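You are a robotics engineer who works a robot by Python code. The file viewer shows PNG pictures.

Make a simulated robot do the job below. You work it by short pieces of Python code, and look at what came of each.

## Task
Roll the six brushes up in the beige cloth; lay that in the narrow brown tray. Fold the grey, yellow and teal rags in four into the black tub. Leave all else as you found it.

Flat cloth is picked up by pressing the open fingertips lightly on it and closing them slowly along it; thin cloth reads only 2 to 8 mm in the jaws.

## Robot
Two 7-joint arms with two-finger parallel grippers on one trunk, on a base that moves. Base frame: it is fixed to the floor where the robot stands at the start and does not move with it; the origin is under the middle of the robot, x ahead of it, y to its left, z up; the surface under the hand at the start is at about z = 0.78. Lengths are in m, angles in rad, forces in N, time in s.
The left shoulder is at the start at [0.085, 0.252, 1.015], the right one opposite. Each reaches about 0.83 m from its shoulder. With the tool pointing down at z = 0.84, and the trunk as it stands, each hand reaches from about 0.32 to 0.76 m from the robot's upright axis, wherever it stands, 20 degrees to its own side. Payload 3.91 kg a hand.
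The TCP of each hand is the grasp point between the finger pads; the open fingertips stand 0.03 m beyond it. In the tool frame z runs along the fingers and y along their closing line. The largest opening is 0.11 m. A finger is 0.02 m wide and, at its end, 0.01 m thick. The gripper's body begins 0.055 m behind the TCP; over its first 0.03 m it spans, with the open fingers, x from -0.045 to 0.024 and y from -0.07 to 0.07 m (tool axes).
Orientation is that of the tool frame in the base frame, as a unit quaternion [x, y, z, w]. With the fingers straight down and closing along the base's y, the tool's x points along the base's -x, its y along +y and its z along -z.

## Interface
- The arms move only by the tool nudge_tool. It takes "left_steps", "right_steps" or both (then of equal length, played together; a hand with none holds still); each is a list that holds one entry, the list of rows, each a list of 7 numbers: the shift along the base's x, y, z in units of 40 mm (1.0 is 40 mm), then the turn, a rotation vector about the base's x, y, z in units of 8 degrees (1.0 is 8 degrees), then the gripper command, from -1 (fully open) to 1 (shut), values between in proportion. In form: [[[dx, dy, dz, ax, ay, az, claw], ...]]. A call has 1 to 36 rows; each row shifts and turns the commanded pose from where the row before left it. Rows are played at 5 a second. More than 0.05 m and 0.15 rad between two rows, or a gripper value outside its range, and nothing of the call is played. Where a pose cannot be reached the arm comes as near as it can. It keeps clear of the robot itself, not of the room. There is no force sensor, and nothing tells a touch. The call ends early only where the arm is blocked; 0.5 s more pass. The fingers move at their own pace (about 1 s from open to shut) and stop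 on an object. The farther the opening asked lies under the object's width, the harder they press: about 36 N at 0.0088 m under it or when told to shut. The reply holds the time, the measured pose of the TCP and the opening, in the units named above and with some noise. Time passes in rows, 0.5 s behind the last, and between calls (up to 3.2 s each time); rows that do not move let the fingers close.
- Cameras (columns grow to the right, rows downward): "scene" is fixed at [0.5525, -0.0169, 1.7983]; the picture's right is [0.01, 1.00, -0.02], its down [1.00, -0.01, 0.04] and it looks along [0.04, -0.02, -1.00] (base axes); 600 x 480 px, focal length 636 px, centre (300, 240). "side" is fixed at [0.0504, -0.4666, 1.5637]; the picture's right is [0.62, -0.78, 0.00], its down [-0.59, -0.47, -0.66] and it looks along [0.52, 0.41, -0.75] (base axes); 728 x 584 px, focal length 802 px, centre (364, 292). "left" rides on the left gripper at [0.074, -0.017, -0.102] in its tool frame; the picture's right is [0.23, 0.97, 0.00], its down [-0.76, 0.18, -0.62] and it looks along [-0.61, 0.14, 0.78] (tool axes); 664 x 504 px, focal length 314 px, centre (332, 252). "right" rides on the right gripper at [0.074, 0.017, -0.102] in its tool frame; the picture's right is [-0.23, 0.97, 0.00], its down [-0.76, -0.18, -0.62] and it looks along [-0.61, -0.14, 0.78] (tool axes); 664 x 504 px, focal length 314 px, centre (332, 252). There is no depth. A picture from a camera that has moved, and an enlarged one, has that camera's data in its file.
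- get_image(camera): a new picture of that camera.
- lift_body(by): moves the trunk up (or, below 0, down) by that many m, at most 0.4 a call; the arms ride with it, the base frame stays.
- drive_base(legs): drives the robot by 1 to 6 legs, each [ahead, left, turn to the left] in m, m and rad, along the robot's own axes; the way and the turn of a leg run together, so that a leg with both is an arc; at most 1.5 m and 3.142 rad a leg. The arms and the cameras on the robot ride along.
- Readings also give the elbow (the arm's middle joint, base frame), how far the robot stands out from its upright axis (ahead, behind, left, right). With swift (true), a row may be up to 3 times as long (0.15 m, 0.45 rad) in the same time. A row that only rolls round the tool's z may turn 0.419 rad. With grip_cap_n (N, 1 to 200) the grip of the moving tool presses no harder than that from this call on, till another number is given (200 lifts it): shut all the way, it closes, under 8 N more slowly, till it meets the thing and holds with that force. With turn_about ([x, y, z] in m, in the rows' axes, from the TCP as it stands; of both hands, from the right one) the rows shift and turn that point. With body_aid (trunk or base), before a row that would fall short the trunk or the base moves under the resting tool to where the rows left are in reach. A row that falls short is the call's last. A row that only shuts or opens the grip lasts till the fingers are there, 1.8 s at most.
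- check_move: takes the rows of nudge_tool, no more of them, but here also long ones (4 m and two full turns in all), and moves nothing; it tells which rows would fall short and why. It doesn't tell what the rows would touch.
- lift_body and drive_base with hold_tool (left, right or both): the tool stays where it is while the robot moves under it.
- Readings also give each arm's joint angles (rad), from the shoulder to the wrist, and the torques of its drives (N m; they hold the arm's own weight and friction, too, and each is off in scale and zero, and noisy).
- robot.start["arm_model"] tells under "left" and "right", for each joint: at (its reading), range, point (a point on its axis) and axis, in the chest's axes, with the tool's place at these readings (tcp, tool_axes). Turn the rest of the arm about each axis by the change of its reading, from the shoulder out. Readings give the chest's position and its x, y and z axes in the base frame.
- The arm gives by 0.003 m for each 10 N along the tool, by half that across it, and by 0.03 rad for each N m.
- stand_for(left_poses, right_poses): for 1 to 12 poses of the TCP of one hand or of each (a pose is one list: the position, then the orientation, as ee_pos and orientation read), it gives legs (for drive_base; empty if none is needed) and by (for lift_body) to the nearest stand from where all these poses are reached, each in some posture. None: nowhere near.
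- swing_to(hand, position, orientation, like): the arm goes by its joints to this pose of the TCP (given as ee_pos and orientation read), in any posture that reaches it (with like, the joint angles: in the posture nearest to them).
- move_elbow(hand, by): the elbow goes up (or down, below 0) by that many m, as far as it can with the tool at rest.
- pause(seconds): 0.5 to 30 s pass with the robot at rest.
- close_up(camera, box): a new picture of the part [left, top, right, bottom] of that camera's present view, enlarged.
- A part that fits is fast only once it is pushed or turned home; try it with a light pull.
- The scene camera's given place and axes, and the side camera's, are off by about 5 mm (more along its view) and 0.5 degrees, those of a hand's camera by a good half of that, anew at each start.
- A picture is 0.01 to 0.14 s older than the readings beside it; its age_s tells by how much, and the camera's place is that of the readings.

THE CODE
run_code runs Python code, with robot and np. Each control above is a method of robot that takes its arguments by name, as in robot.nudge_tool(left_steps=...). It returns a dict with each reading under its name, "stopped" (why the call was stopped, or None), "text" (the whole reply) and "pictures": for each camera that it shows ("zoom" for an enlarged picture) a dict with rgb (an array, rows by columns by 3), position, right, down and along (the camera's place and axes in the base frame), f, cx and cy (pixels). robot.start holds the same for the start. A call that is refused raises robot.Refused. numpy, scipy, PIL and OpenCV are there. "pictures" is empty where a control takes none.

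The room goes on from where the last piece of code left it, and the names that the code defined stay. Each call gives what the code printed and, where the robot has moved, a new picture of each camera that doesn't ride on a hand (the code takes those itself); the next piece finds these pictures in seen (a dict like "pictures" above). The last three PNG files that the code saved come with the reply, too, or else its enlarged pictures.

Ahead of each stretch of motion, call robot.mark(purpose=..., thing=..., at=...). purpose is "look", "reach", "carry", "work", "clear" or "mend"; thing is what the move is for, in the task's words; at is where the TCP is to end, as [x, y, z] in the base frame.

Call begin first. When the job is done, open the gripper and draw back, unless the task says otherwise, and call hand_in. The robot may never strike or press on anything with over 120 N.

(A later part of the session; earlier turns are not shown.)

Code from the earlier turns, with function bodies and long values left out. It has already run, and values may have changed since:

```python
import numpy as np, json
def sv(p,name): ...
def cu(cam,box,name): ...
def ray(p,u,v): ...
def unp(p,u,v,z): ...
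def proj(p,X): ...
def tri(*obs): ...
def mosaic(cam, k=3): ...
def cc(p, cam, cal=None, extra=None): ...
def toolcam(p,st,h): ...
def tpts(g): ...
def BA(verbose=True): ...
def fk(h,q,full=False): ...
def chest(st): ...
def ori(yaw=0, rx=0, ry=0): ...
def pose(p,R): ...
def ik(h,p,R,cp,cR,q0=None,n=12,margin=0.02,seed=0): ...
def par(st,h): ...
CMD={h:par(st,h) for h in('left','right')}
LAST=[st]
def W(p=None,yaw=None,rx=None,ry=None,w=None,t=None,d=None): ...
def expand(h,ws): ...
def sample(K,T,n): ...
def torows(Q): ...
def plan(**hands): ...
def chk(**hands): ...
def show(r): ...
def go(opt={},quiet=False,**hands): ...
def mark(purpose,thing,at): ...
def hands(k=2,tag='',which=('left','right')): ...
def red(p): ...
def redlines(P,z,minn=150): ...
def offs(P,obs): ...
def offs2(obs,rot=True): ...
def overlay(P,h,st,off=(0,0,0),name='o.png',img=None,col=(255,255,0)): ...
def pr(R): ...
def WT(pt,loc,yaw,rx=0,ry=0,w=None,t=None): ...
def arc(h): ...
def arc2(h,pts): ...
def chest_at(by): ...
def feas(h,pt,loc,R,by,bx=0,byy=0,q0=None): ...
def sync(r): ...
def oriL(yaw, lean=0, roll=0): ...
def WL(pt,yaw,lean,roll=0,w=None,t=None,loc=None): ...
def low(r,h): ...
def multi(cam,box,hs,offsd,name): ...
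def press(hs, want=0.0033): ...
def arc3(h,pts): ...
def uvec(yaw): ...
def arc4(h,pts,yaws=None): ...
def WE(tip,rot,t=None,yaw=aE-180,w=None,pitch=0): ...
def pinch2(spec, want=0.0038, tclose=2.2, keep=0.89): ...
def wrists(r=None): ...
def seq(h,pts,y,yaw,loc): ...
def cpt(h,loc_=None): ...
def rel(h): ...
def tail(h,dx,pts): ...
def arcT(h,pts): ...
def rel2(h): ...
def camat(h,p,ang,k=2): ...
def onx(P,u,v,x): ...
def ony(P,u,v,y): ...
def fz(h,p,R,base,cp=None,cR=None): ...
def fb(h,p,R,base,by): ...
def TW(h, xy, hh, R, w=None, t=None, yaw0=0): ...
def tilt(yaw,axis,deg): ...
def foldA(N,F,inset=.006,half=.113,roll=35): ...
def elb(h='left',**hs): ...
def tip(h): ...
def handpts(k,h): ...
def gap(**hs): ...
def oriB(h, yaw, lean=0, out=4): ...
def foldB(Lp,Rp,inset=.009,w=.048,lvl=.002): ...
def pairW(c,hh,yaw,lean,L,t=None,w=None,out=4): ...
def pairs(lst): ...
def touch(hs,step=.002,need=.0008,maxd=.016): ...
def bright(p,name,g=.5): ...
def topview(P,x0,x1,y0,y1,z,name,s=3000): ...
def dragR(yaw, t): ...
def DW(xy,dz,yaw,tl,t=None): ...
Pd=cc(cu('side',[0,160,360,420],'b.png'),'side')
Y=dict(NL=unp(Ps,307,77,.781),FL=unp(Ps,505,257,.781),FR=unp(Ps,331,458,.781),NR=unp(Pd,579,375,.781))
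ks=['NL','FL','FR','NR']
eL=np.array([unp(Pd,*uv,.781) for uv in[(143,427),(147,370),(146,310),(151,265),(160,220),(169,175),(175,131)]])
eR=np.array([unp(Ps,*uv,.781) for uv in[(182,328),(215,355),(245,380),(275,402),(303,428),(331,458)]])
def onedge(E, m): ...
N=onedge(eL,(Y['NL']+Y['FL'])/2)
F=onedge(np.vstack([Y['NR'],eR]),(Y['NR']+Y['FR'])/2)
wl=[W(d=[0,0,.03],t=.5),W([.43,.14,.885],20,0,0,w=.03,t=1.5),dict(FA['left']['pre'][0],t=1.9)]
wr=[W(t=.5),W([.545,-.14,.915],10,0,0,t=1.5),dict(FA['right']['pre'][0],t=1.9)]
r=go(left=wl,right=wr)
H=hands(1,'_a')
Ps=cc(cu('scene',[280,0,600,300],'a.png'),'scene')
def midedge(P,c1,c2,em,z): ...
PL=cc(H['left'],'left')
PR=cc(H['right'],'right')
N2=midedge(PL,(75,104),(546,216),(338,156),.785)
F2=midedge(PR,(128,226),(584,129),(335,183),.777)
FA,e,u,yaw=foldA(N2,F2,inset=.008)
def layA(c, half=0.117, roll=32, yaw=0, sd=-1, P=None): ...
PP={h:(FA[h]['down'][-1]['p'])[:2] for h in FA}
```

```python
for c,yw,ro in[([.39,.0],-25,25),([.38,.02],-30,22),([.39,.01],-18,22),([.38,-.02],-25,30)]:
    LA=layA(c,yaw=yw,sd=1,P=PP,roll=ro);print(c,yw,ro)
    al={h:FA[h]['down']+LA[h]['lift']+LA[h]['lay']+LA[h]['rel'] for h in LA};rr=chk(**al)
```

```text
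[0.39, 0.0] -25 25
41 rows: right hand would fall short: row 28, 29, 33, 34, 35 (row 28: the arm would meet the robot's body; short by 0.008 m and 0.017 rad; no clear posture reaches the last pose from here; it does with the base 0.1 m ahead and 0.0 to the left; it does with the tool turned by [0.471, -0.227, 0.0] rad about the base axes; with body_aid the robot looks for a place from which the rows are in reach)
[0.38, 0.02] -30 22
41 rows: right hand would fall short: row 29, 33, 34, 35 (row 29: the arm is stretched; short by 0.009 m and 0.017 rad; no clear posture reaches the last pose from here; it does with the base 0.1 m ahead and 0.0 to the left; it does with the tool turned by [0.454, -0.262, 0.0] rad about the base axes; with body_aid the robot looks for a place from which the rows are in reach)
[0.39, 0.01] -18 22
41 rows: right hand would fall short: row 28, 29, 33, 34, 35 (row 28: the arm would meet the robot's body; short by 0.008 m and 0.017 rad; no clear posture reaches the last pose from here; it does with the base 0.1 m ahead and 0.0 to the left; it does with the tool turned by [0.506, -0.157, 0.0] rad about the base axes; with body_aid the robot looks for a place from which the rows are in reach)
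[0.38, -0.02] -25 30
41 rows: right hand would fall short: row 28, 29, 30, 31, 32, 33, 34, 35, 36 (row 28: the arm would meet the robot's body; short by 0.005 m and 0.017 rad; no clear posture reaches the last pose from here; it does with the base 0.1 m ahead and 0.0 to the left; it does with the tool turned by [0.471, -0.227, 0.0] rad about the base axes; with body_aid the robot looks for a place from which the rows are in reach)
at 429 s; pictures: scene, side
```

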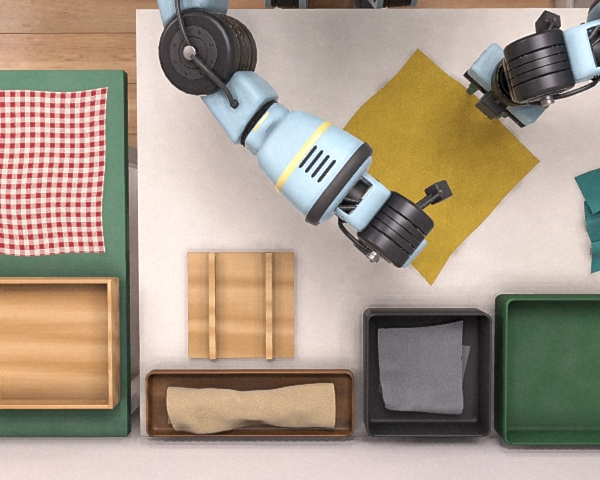

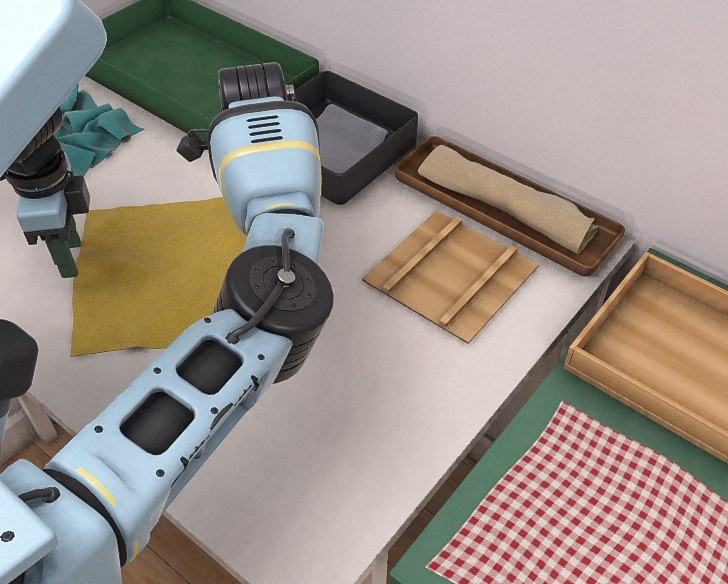

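```python
def shifted(ws,d):
    return [dict(w,p=np.array(w['p'])-[d[0],d[1],0]) for w in ws]
for d,c,yw,ro in[([.10,.03],[.43,.10],-30,28),([.11,.05],[.44,.11],-35,28),([.10,.03],[.43,.08],-25,28)]:
    LA=layA(c,yaw=yw,sd=1,P=PP,roll=ro);print(d,c,yw,ro)
    al={h:shifted([dict(FA[h]['pre'][0],t=.8)]+FA[h]['down']+LA[h]['lift']+LA[h]['lay']+LA[h]['rel'],d) for h in LA};rr=chk(**al);o=elb(**al);print('elbow y in the room',(o[5:,1].max()+d[1]).round(3))
```

```text
[0.1, 0.03] [0.43, 0.1] -30 28
45 rows: left hand would fall short: row 19, 20 (row 19: the arm would meet the robot's body; short by 0.013 m and 0.017 rad; another posture of the arm reaches the last pose; with body_aid the robot looks for a place from which the rows are in reach)
right hand would fall short: row 29, 30, 31, 32, 33, 34, 35, 36 (row 29: the arm would meet the robot's body; short by 0.014 m and 0.035 rad; no clear posture reaches the last pose from here; it does with the base 0.1 m ahead and 0.0 to the left; it does with the tool turned by [0.454, -0.262, 0.0] rad about the base axes; with body_aid the robot looks for a place from which the rows are in reach)
left elbow y max 0.616 end [0.205 0.616 1.069] z min 1.051 wrist y max 0.34
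elbow y in the room 0.646
[0.11, 0.05] [0.44, 0.11] -35 28
45 rows: right hand would fall short: row 29, 30, 31, 32, 33, 34, 35, 36 (row 29: the arm would meet the robot's body; short by 0.003 m and 0.0 rad; no clear posture reaches the last pose from here; it does with the base 0.1 m ahead and 0.0 to the left; it does with the tool turned by [0.436, -0.297, 0.0] rad about the base axes; with body_aid the robot looks for a place from which the rows are in reach)
left elbow y max 0.602 end [0.225 0.602 1.065] z min 1.047 wrist y max 0.328
elbow y in the room 0.652
[0.1, 0.03] [0.43, 0.08] -25 28
45 rows: left hand would fall short: row 19, 20, 21 (row 19: the arm would meet the robot's body; short by 0.025 m and 0.052 rad; another posture of the arm reaches the last pose; with body_aid the robot looks for a place from which the rows are in reach)
right hand would fall short: row 29, 30, 31, 32, 33, 34, 35, 36 (row 29: the arm would meet the robot's body; short by 0.008 m and 0.017 rad; no clear posture reaches the last pose from here; it does with the base 0.1 m ahead and 0.0 to the left; it does with the tool turned by [0.471, -0.227, 0.0] rad about the base axes; with body_aid the robot looks for a place from which the rows are in reach)
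left elbow y max 0.609 end [0.215 0.609 1.069] z min 1.05 wrist y max 0.32
elbow y in the room 0.639
at 429 s; pictures: scene, side
```

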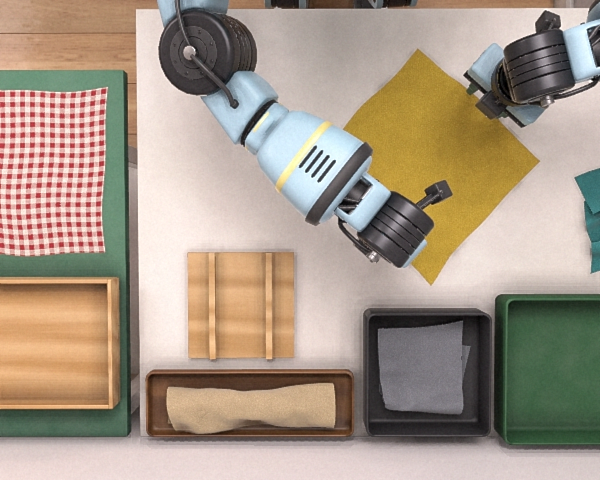

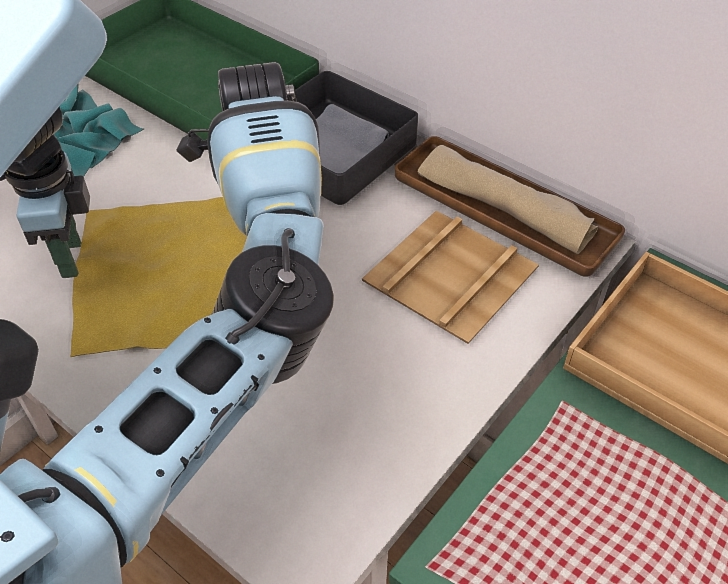

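```python
for c,yw,ro in[([.40,.04],-22,10),([.40,.02],-20,14),([.39,.03],-25,12)]:
    LA=layA(c,yaw=yw,sd=1,P=PP,roll=ro);print(c,yw,ro)
    al={h:FA[h]['down']+LA[h]['lift']+LA[h]['lay']+LA[h]['rel'] for h in LA};rr=chk(**al);o=elb(**al)
```

```text
[0.4, 0.04] -22 10
41 rows: right hand would fall short: row 29, 33, 34, 35 (row 29: the arm would meet the robot's body; short by 0.004 m and 0.0 rad; no clear posture reaches the last pose from here; it does with the base 0.1 m ahead and 0.0 to the left; it does with the tool turned by [0.489, -0.192, 0.0] rad about the base axes; with body_aid the robot looks for a place from which the rows are in reach)
left elbow y max 0.559 end [0.277 0.555 1.098] z min 1.077 wrist y max 0.273
[0.4, 0.02] -20 14
41 rows: right hand would fall short: row 29, 33, 34, 35 (row 29: the arm would meet the robot's body; short by 0.005 m and 0.0 rad; no clear posture reaches the last pose from here; it does with the base 0.1 m ahead and 0.0 to the left; it does with the tool turned by [0.489, -0.175, 0.0] rad about the base axes; with body_aid the robot looks for a place from which the rows are in reach)
left elbow y max 0.559 end [0.284 0.547 1.094] z min 1.076 wrist y max 0.273
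[0.39, 0.03] -25 12
41 rows: right hand would fall short: row 33, 34, 35 (row 33: the arm would meet the robot's body; short by 0.005 m and 0.0 rad; no clear posture reaches the last pose from here; it does with the base 0.1 m ahead and 0.0 to the left; it does with the tool turned by [0.087, -0.244, 0.035] rad about the base axes; with body_aid the robot looks for a place from which the rows are in reach)
left elbow y max 0.559 end [0.28  0.552 1.095] z min 1.077 wrist y max 0.273
at 429 s; pictures: scene, side
```

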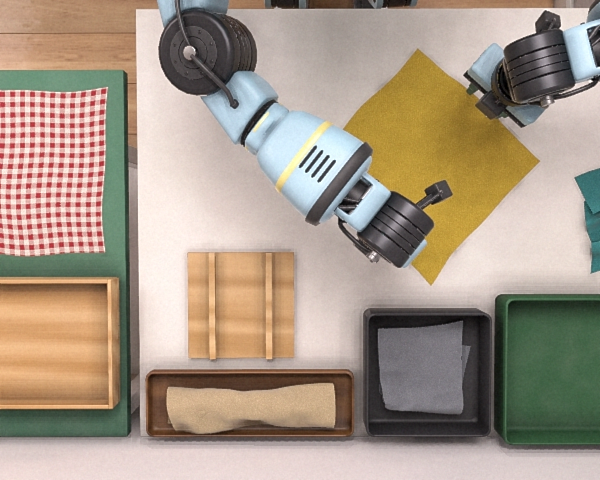

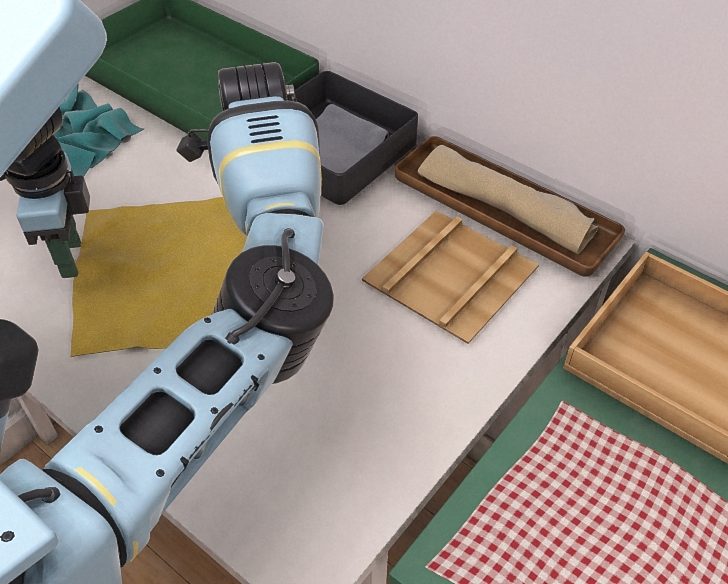

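```python
LA=layA([.385,.008],yaw=-25,sd=1,P=PP,roll=12)
al={h:FA[h]['down']+LA[h]['lift']+LA[h]['lay']+LA[h]['rel'] for h in LA};rr=chk(**al);assert 'every row' in rr['text']
r=go(**{h:FA[h]['down'] for h in FA})
r=pinch2({'left':(yaw,0),'right':(yaw,0)},want=.0035)
H=hands(1,'_a');Ps=cc(cu('scene',[280,0,600,300],'a.png'),'scene')
```

```text
41 rows: every row is in reach
left [0.3793 0.2715 0.8158] ang [-42.6  -0.1  -0.1] w 0.0432 err mm [-0.  -0.1  3.3] deg [-0.1 -0.1 -0.1] tq [13.55, -2.13, 7.56, -0.12, -0.02, 0.21, 0.03]
right [0.5684 0.0996 0.807 ] ang [-42.3  -0.2  -0.3] w 0.0443 err mm [0.8 0.3 2. ] deg [-0.2 -0.3  0.2] tq [19.1, -3.56, 5.12, 2.28, -0.14, 0.01, -0.25]
t 430.3 stopped None chest [0.0112, 0.0793, 1.0879]
13 rows: every row is in reach
left [0.3798 0.2714 0.8158] ang [-42.5  -0.1  -0.3] w 0.0024 err mm [ 0.5 -0.2  3.5] deg [-0.1 -0.3  0. ] tq [12.31, -2.66, 6.68, 0.24, 0.16, 0.21, 0.0]
right [0.5686 0.0996 0.8069] ang [-42.2   0.1  -0.1] w 0.0024 err mm [1.  0.3 3.4] deg [ 0.1 -0.1  0.3] tq [18.77, -3.33, 4.8, 2.33, 0.06, 0.13, -0.25]
t 439.9 stopped None chest [0.0111, 0.0793, 1.0873]
at 440 s; pictures: scene, side, left_a.png, right_a.png, a.png
```

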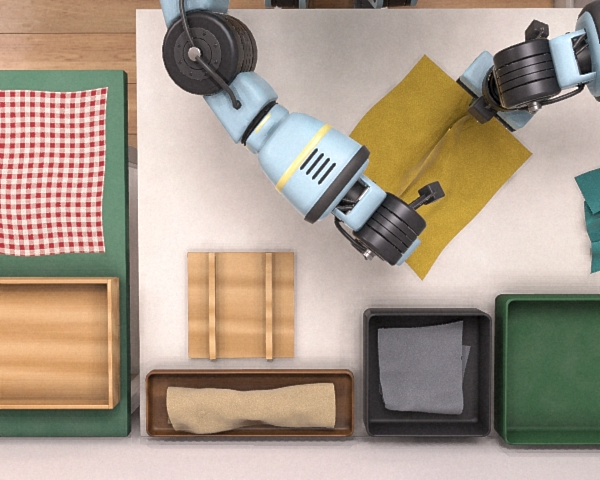

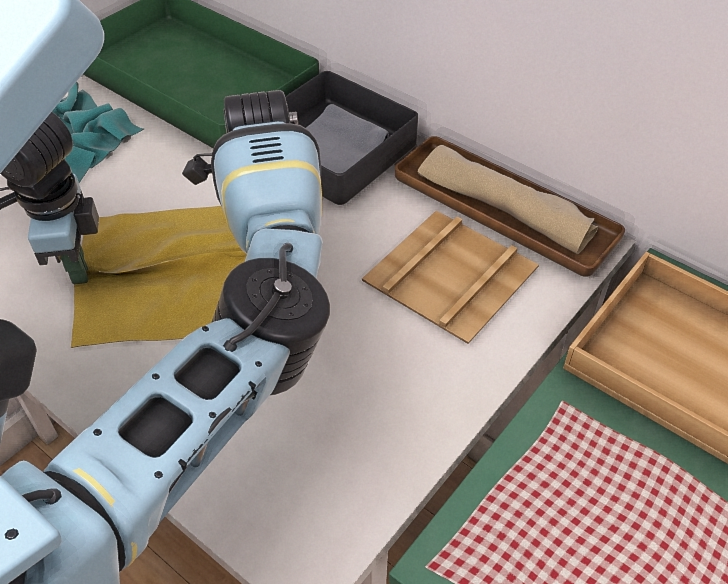

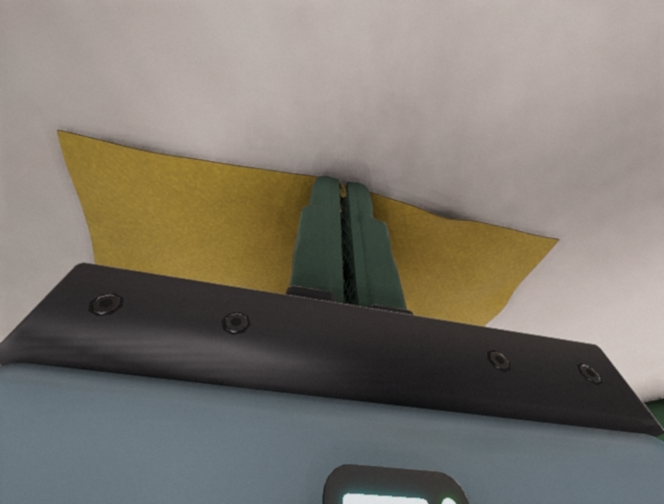

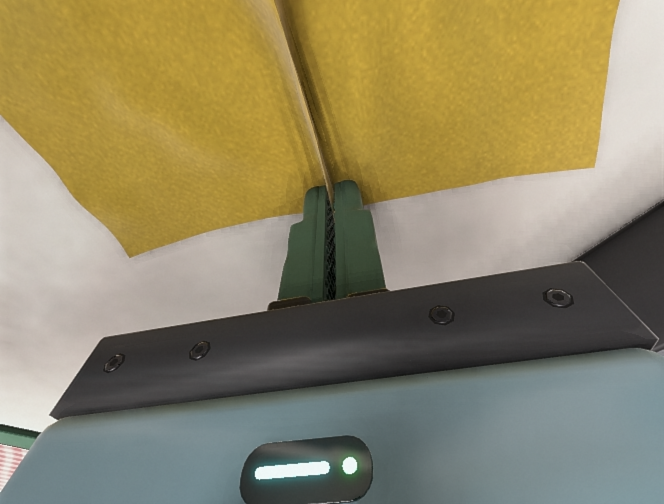

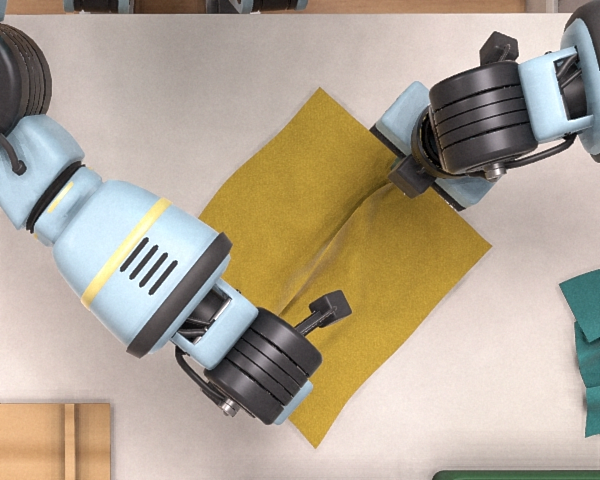

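```python
PL=cc(H['left'],'left');PR=cc(H['right'],'right')
hl=[abs((unp(PL,*uv,.785)[:2]-np.array(r['left_ee_pos'][:2]))@u) for uv in[(57,129),(559,239)]]+[abs((unp(PR,*uv,.777)[:2]-np.array(r['right_ee_pos'][:2]))@u) for uv in[(130,257),(595,167)]];print(np.round(hl,4))
LA=layA([.385,.008],yaw=-25,sd=1,roll=12,half=float(np.mean(hl)))
rr=chk(**{h:LA[h]['lift']+LA[h]['lay']+LA[h]['rel'] for h in LA});assert 'every row' in rr['text']
mark('work','yellow rag',LA['left']['lay'][-1]['p']);r=go(**{h:LA[h]['lift'] for h in LA})
H=hands(1,'_a');Pd=cc(cu('side',[60,160,420,450],'b.png'),'side')
```

```text
[0.1166 0.1147 0.1163 0.1173]
35 rows: every row is in reach
left [0.2701 0.0613 0.9473] ang [-25.4  -0.3  -0.2] w 0.0022 err mm [-0.2 -0.2  0.1] deg [-0.3 -0.2 -0.4] tq [15.73, -0.41, 9.43, -2.56, 0.02, -0.03, 0.0]
right [ 0.5007 -0.0453  0.9391] ang [-25.1   0.2  -0. ] w 0.0024 err mm [ 1.   0.2 -0.6] deg [ 0.2 -0.  -0.1] tq [21.13, -1.56, 9.01, 0.94, -0.16, 0.12, -0.27]
t 443.5 stopped None chest [0.0123, 0.0794, 1.0865]
at 445 s; pictures: scene, side, left_a.png, right_a.png, b.png
```

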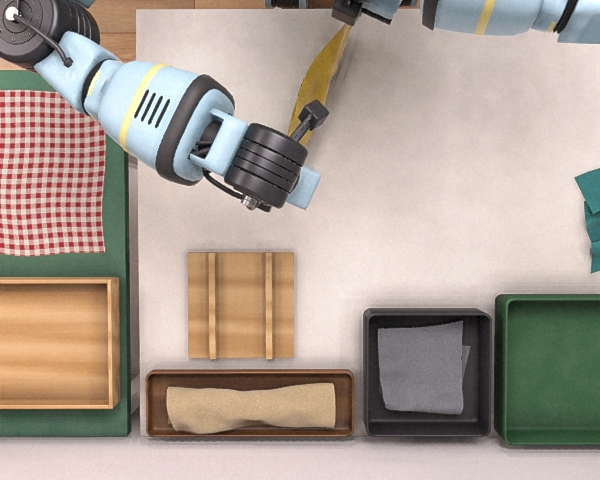

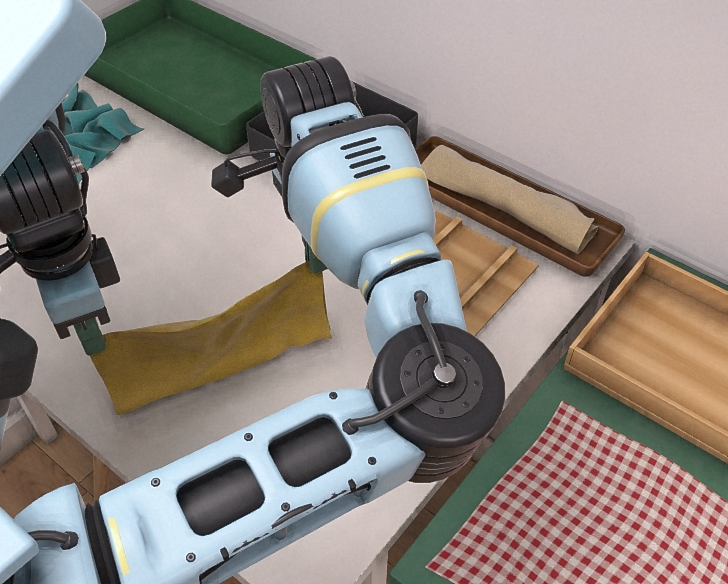

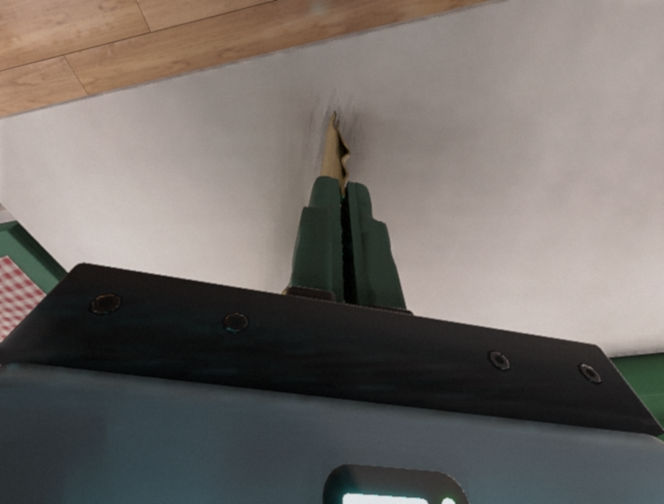

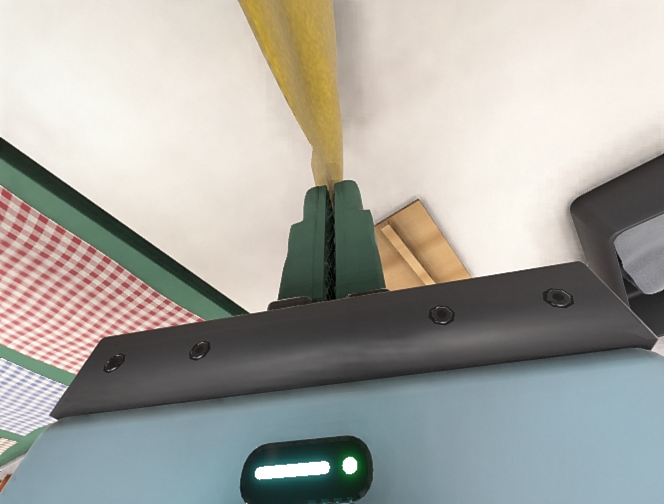

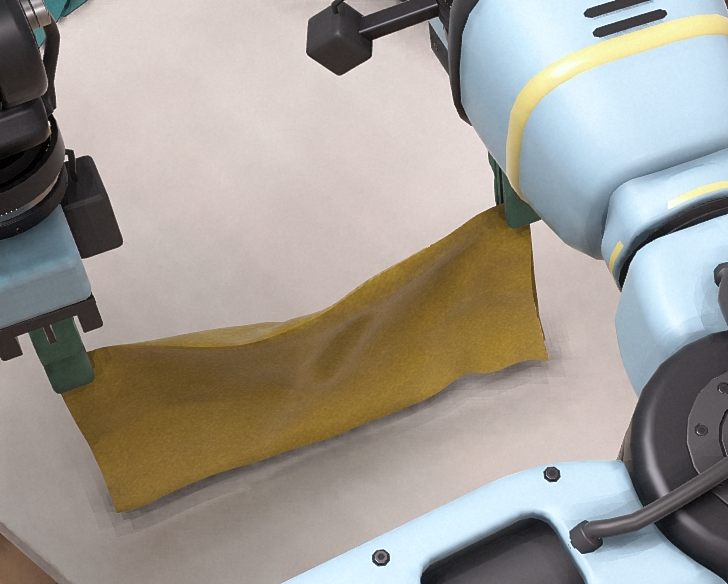

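```python
eY=np.array([np.cos(np.radians(-25)),np.sin(np.radians(-25)),0])
for h,sg in(('left',-1),('right',1)):
    for w_ in LA[h]['lay']+LA[h]['rel']:w_['p']=w_['p']+eY*sg*.001
r=go(**{h:LA[h]['lay'] for h in LA})
H=hands(1,'_a');Pd=cc(cu('side',[60,160,420,450],'b.png'),'side')
```

```text
left [0.3247 0.1797 0.8323] ang [-25.7 -10.7   5.3] w 0.0022 err mm [ 0.2 -0.5 -0. ] deg [ 0.1  0.1 -0.2] tq [15.44, -1.9, 9.03, 0.26, -0.02, 0.27, -0.02]
right [0.5571 0.0729 0.8238] ang [-25.4 -10.7   4.9] w 0.0024 err mm [ 1.3  0.6 -1. ] deg [ 0.2 -0.2  0. ] tq [23.19, -1.74, 5.98, 1.51, -0.23, -0.11, -0.25]
t 448.1 stopped None chest [0.0123, 0.0795, 1.0864]
at 448 s; pictures: scene, side, left_a.png, right_a.png, b.png
```

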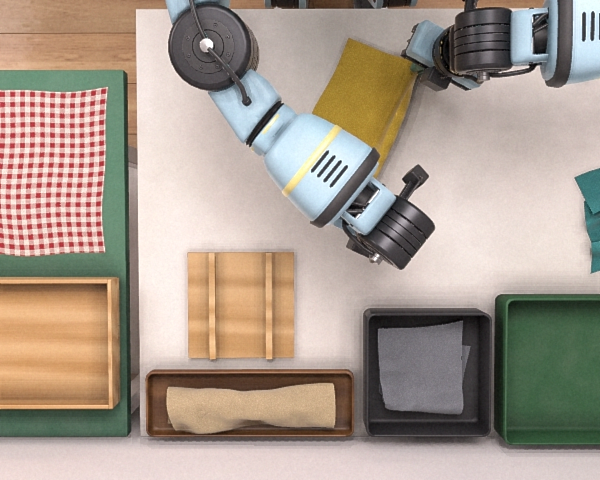

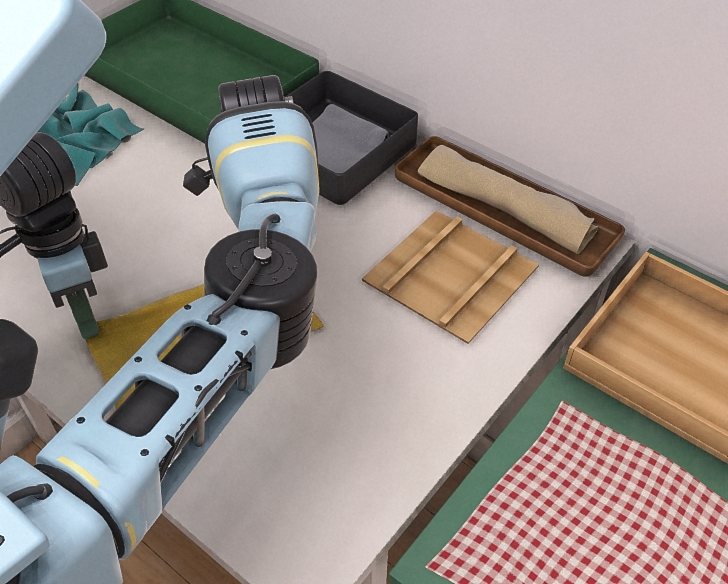

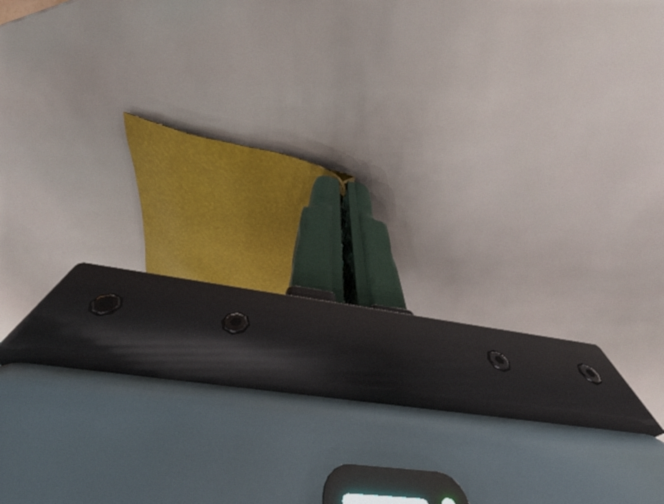

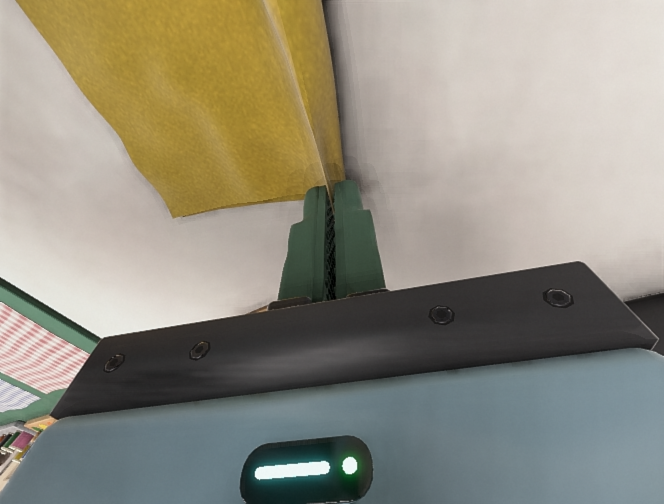

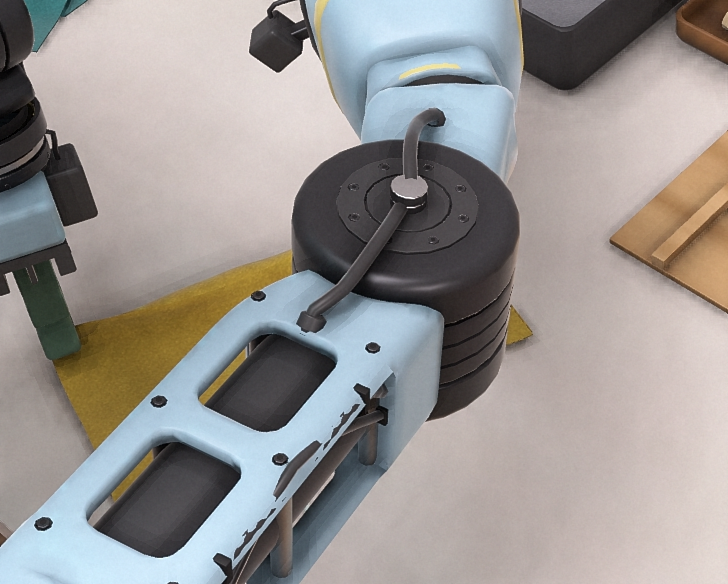

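```python
rr=chk(**{h:LA[h]['rel'] for h in LA});assert 'every row' in rr['text']
mark('clear','yellow rag',LA['left']['rel'][-1]['p']);r=go(**{h:LA[h]['rel'] for h in LA})
H=hands(1,'_a');Ps=cc(cu('scene',[260,10,500,250],'a.png'),'scene')
```

```text
7 rows: every row is in reach
left [0.337  0.2067 0.8594] ang [-25.6  -8.9   4.2] w 0.0359 err mm [ 0.3  0.5 -0.2] deg [-0.3  0.  -0.3] tq [15.49, -3.06, 8.97, -0.51, 0.0, 0.23, 0.02]
right [0.5695 0.0989 0.8518] ang [-25.5  -8.9   4.1] w 0.0354 err mm [ 1.6  0.5 -0.3] deg [-0.3  0.  -0.1] tq [23.28, -1.63, 4.91, 2.03, -0.22, -0.06, -0.19]
t 450.3 stopped None chest [0.0123, 0.0792, 1.0864]
at 450 s; pictures: scene, side, left_a.png, right_a.png, a.png
```

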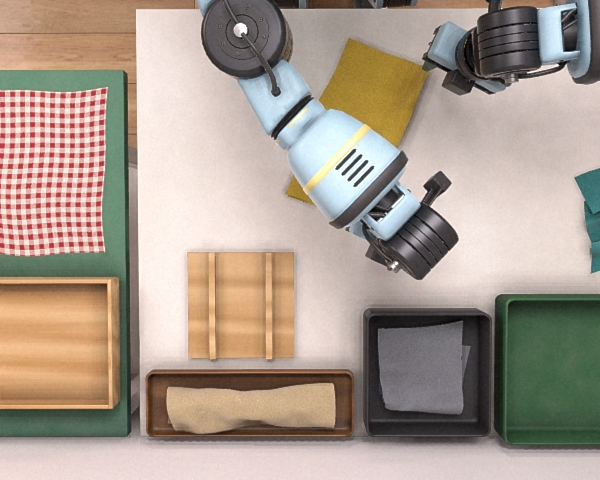

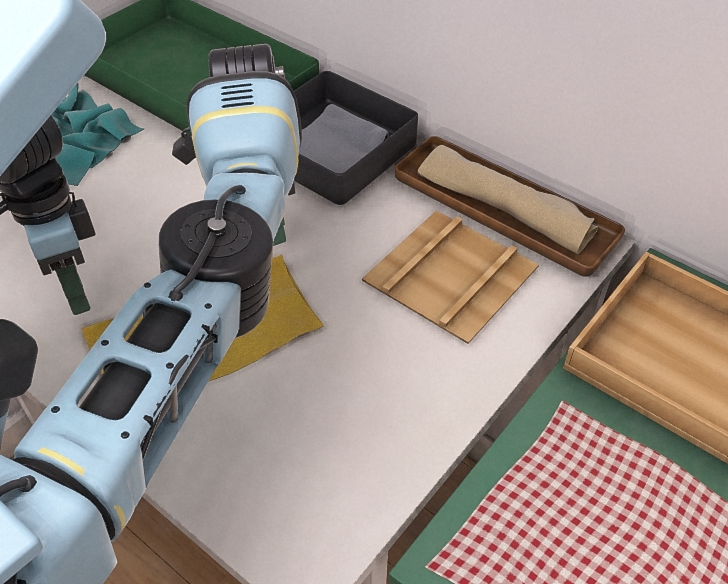

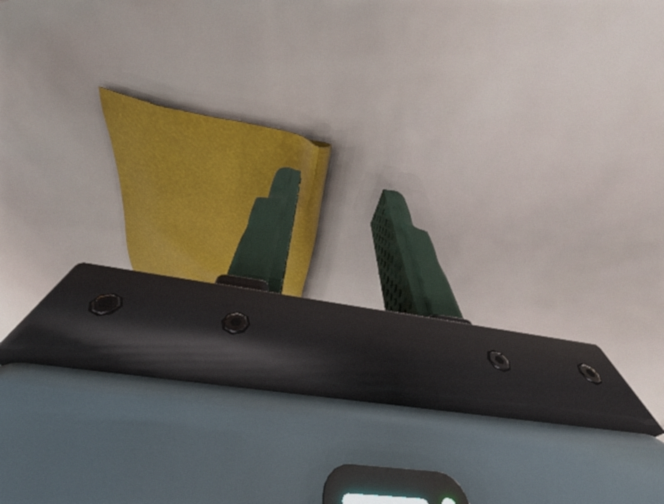

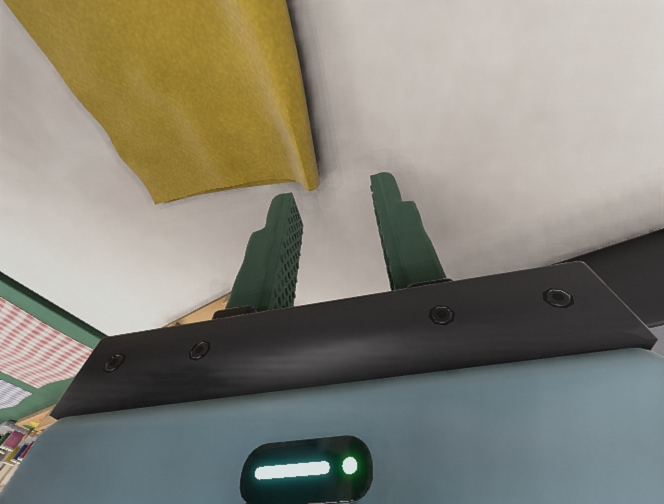

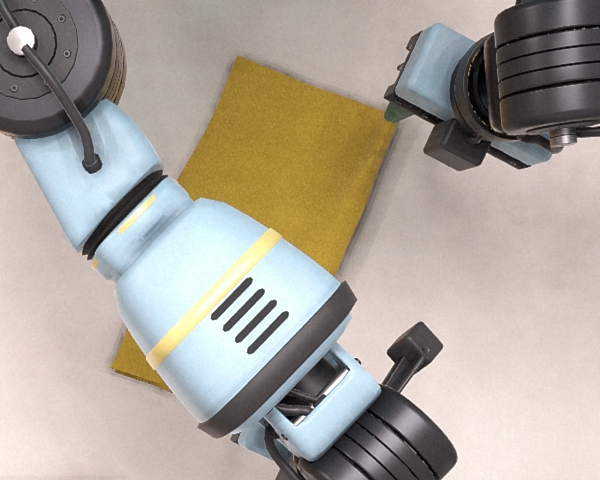

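```python
H=hands(3)
sv(seen['scene'],'scene.png')
for h in H: print(h,H[h]['rgb'].shape,H[h]['position'])
show(LAST[0])
```

```text
left (1512, 1992, 3) [0.2701 0.2383 0.9629]
right (1512, 1992, 3) [0.5173 0.161  0.9502]
left [0.337  0.2067 0.8594] ang [-25.6  -8.9   4.2] w 0.0359 err mm [ 0.3  0.5 -0.2] deg [-0.3  0.  -0.3] tq [15.49, -3.06, 8.97, -0.51, 0.0, 0.23, 0.02]
right [0.5695 0.0989 0.8518] ang [-25.5  -8.9   4.1] w 0.0354 err mm [ 1.6  0.5 -0.3] deg [-0.3  0.  -0.1] tq [23.28, -1.63, 4.91, 2.03, -0.22, -0.06, -0.19]
t 450.3 stopped None chest [0.0123, 0.0792, 1.0864]
at 450 s; pictures: left.png, right.png, scene.png
```

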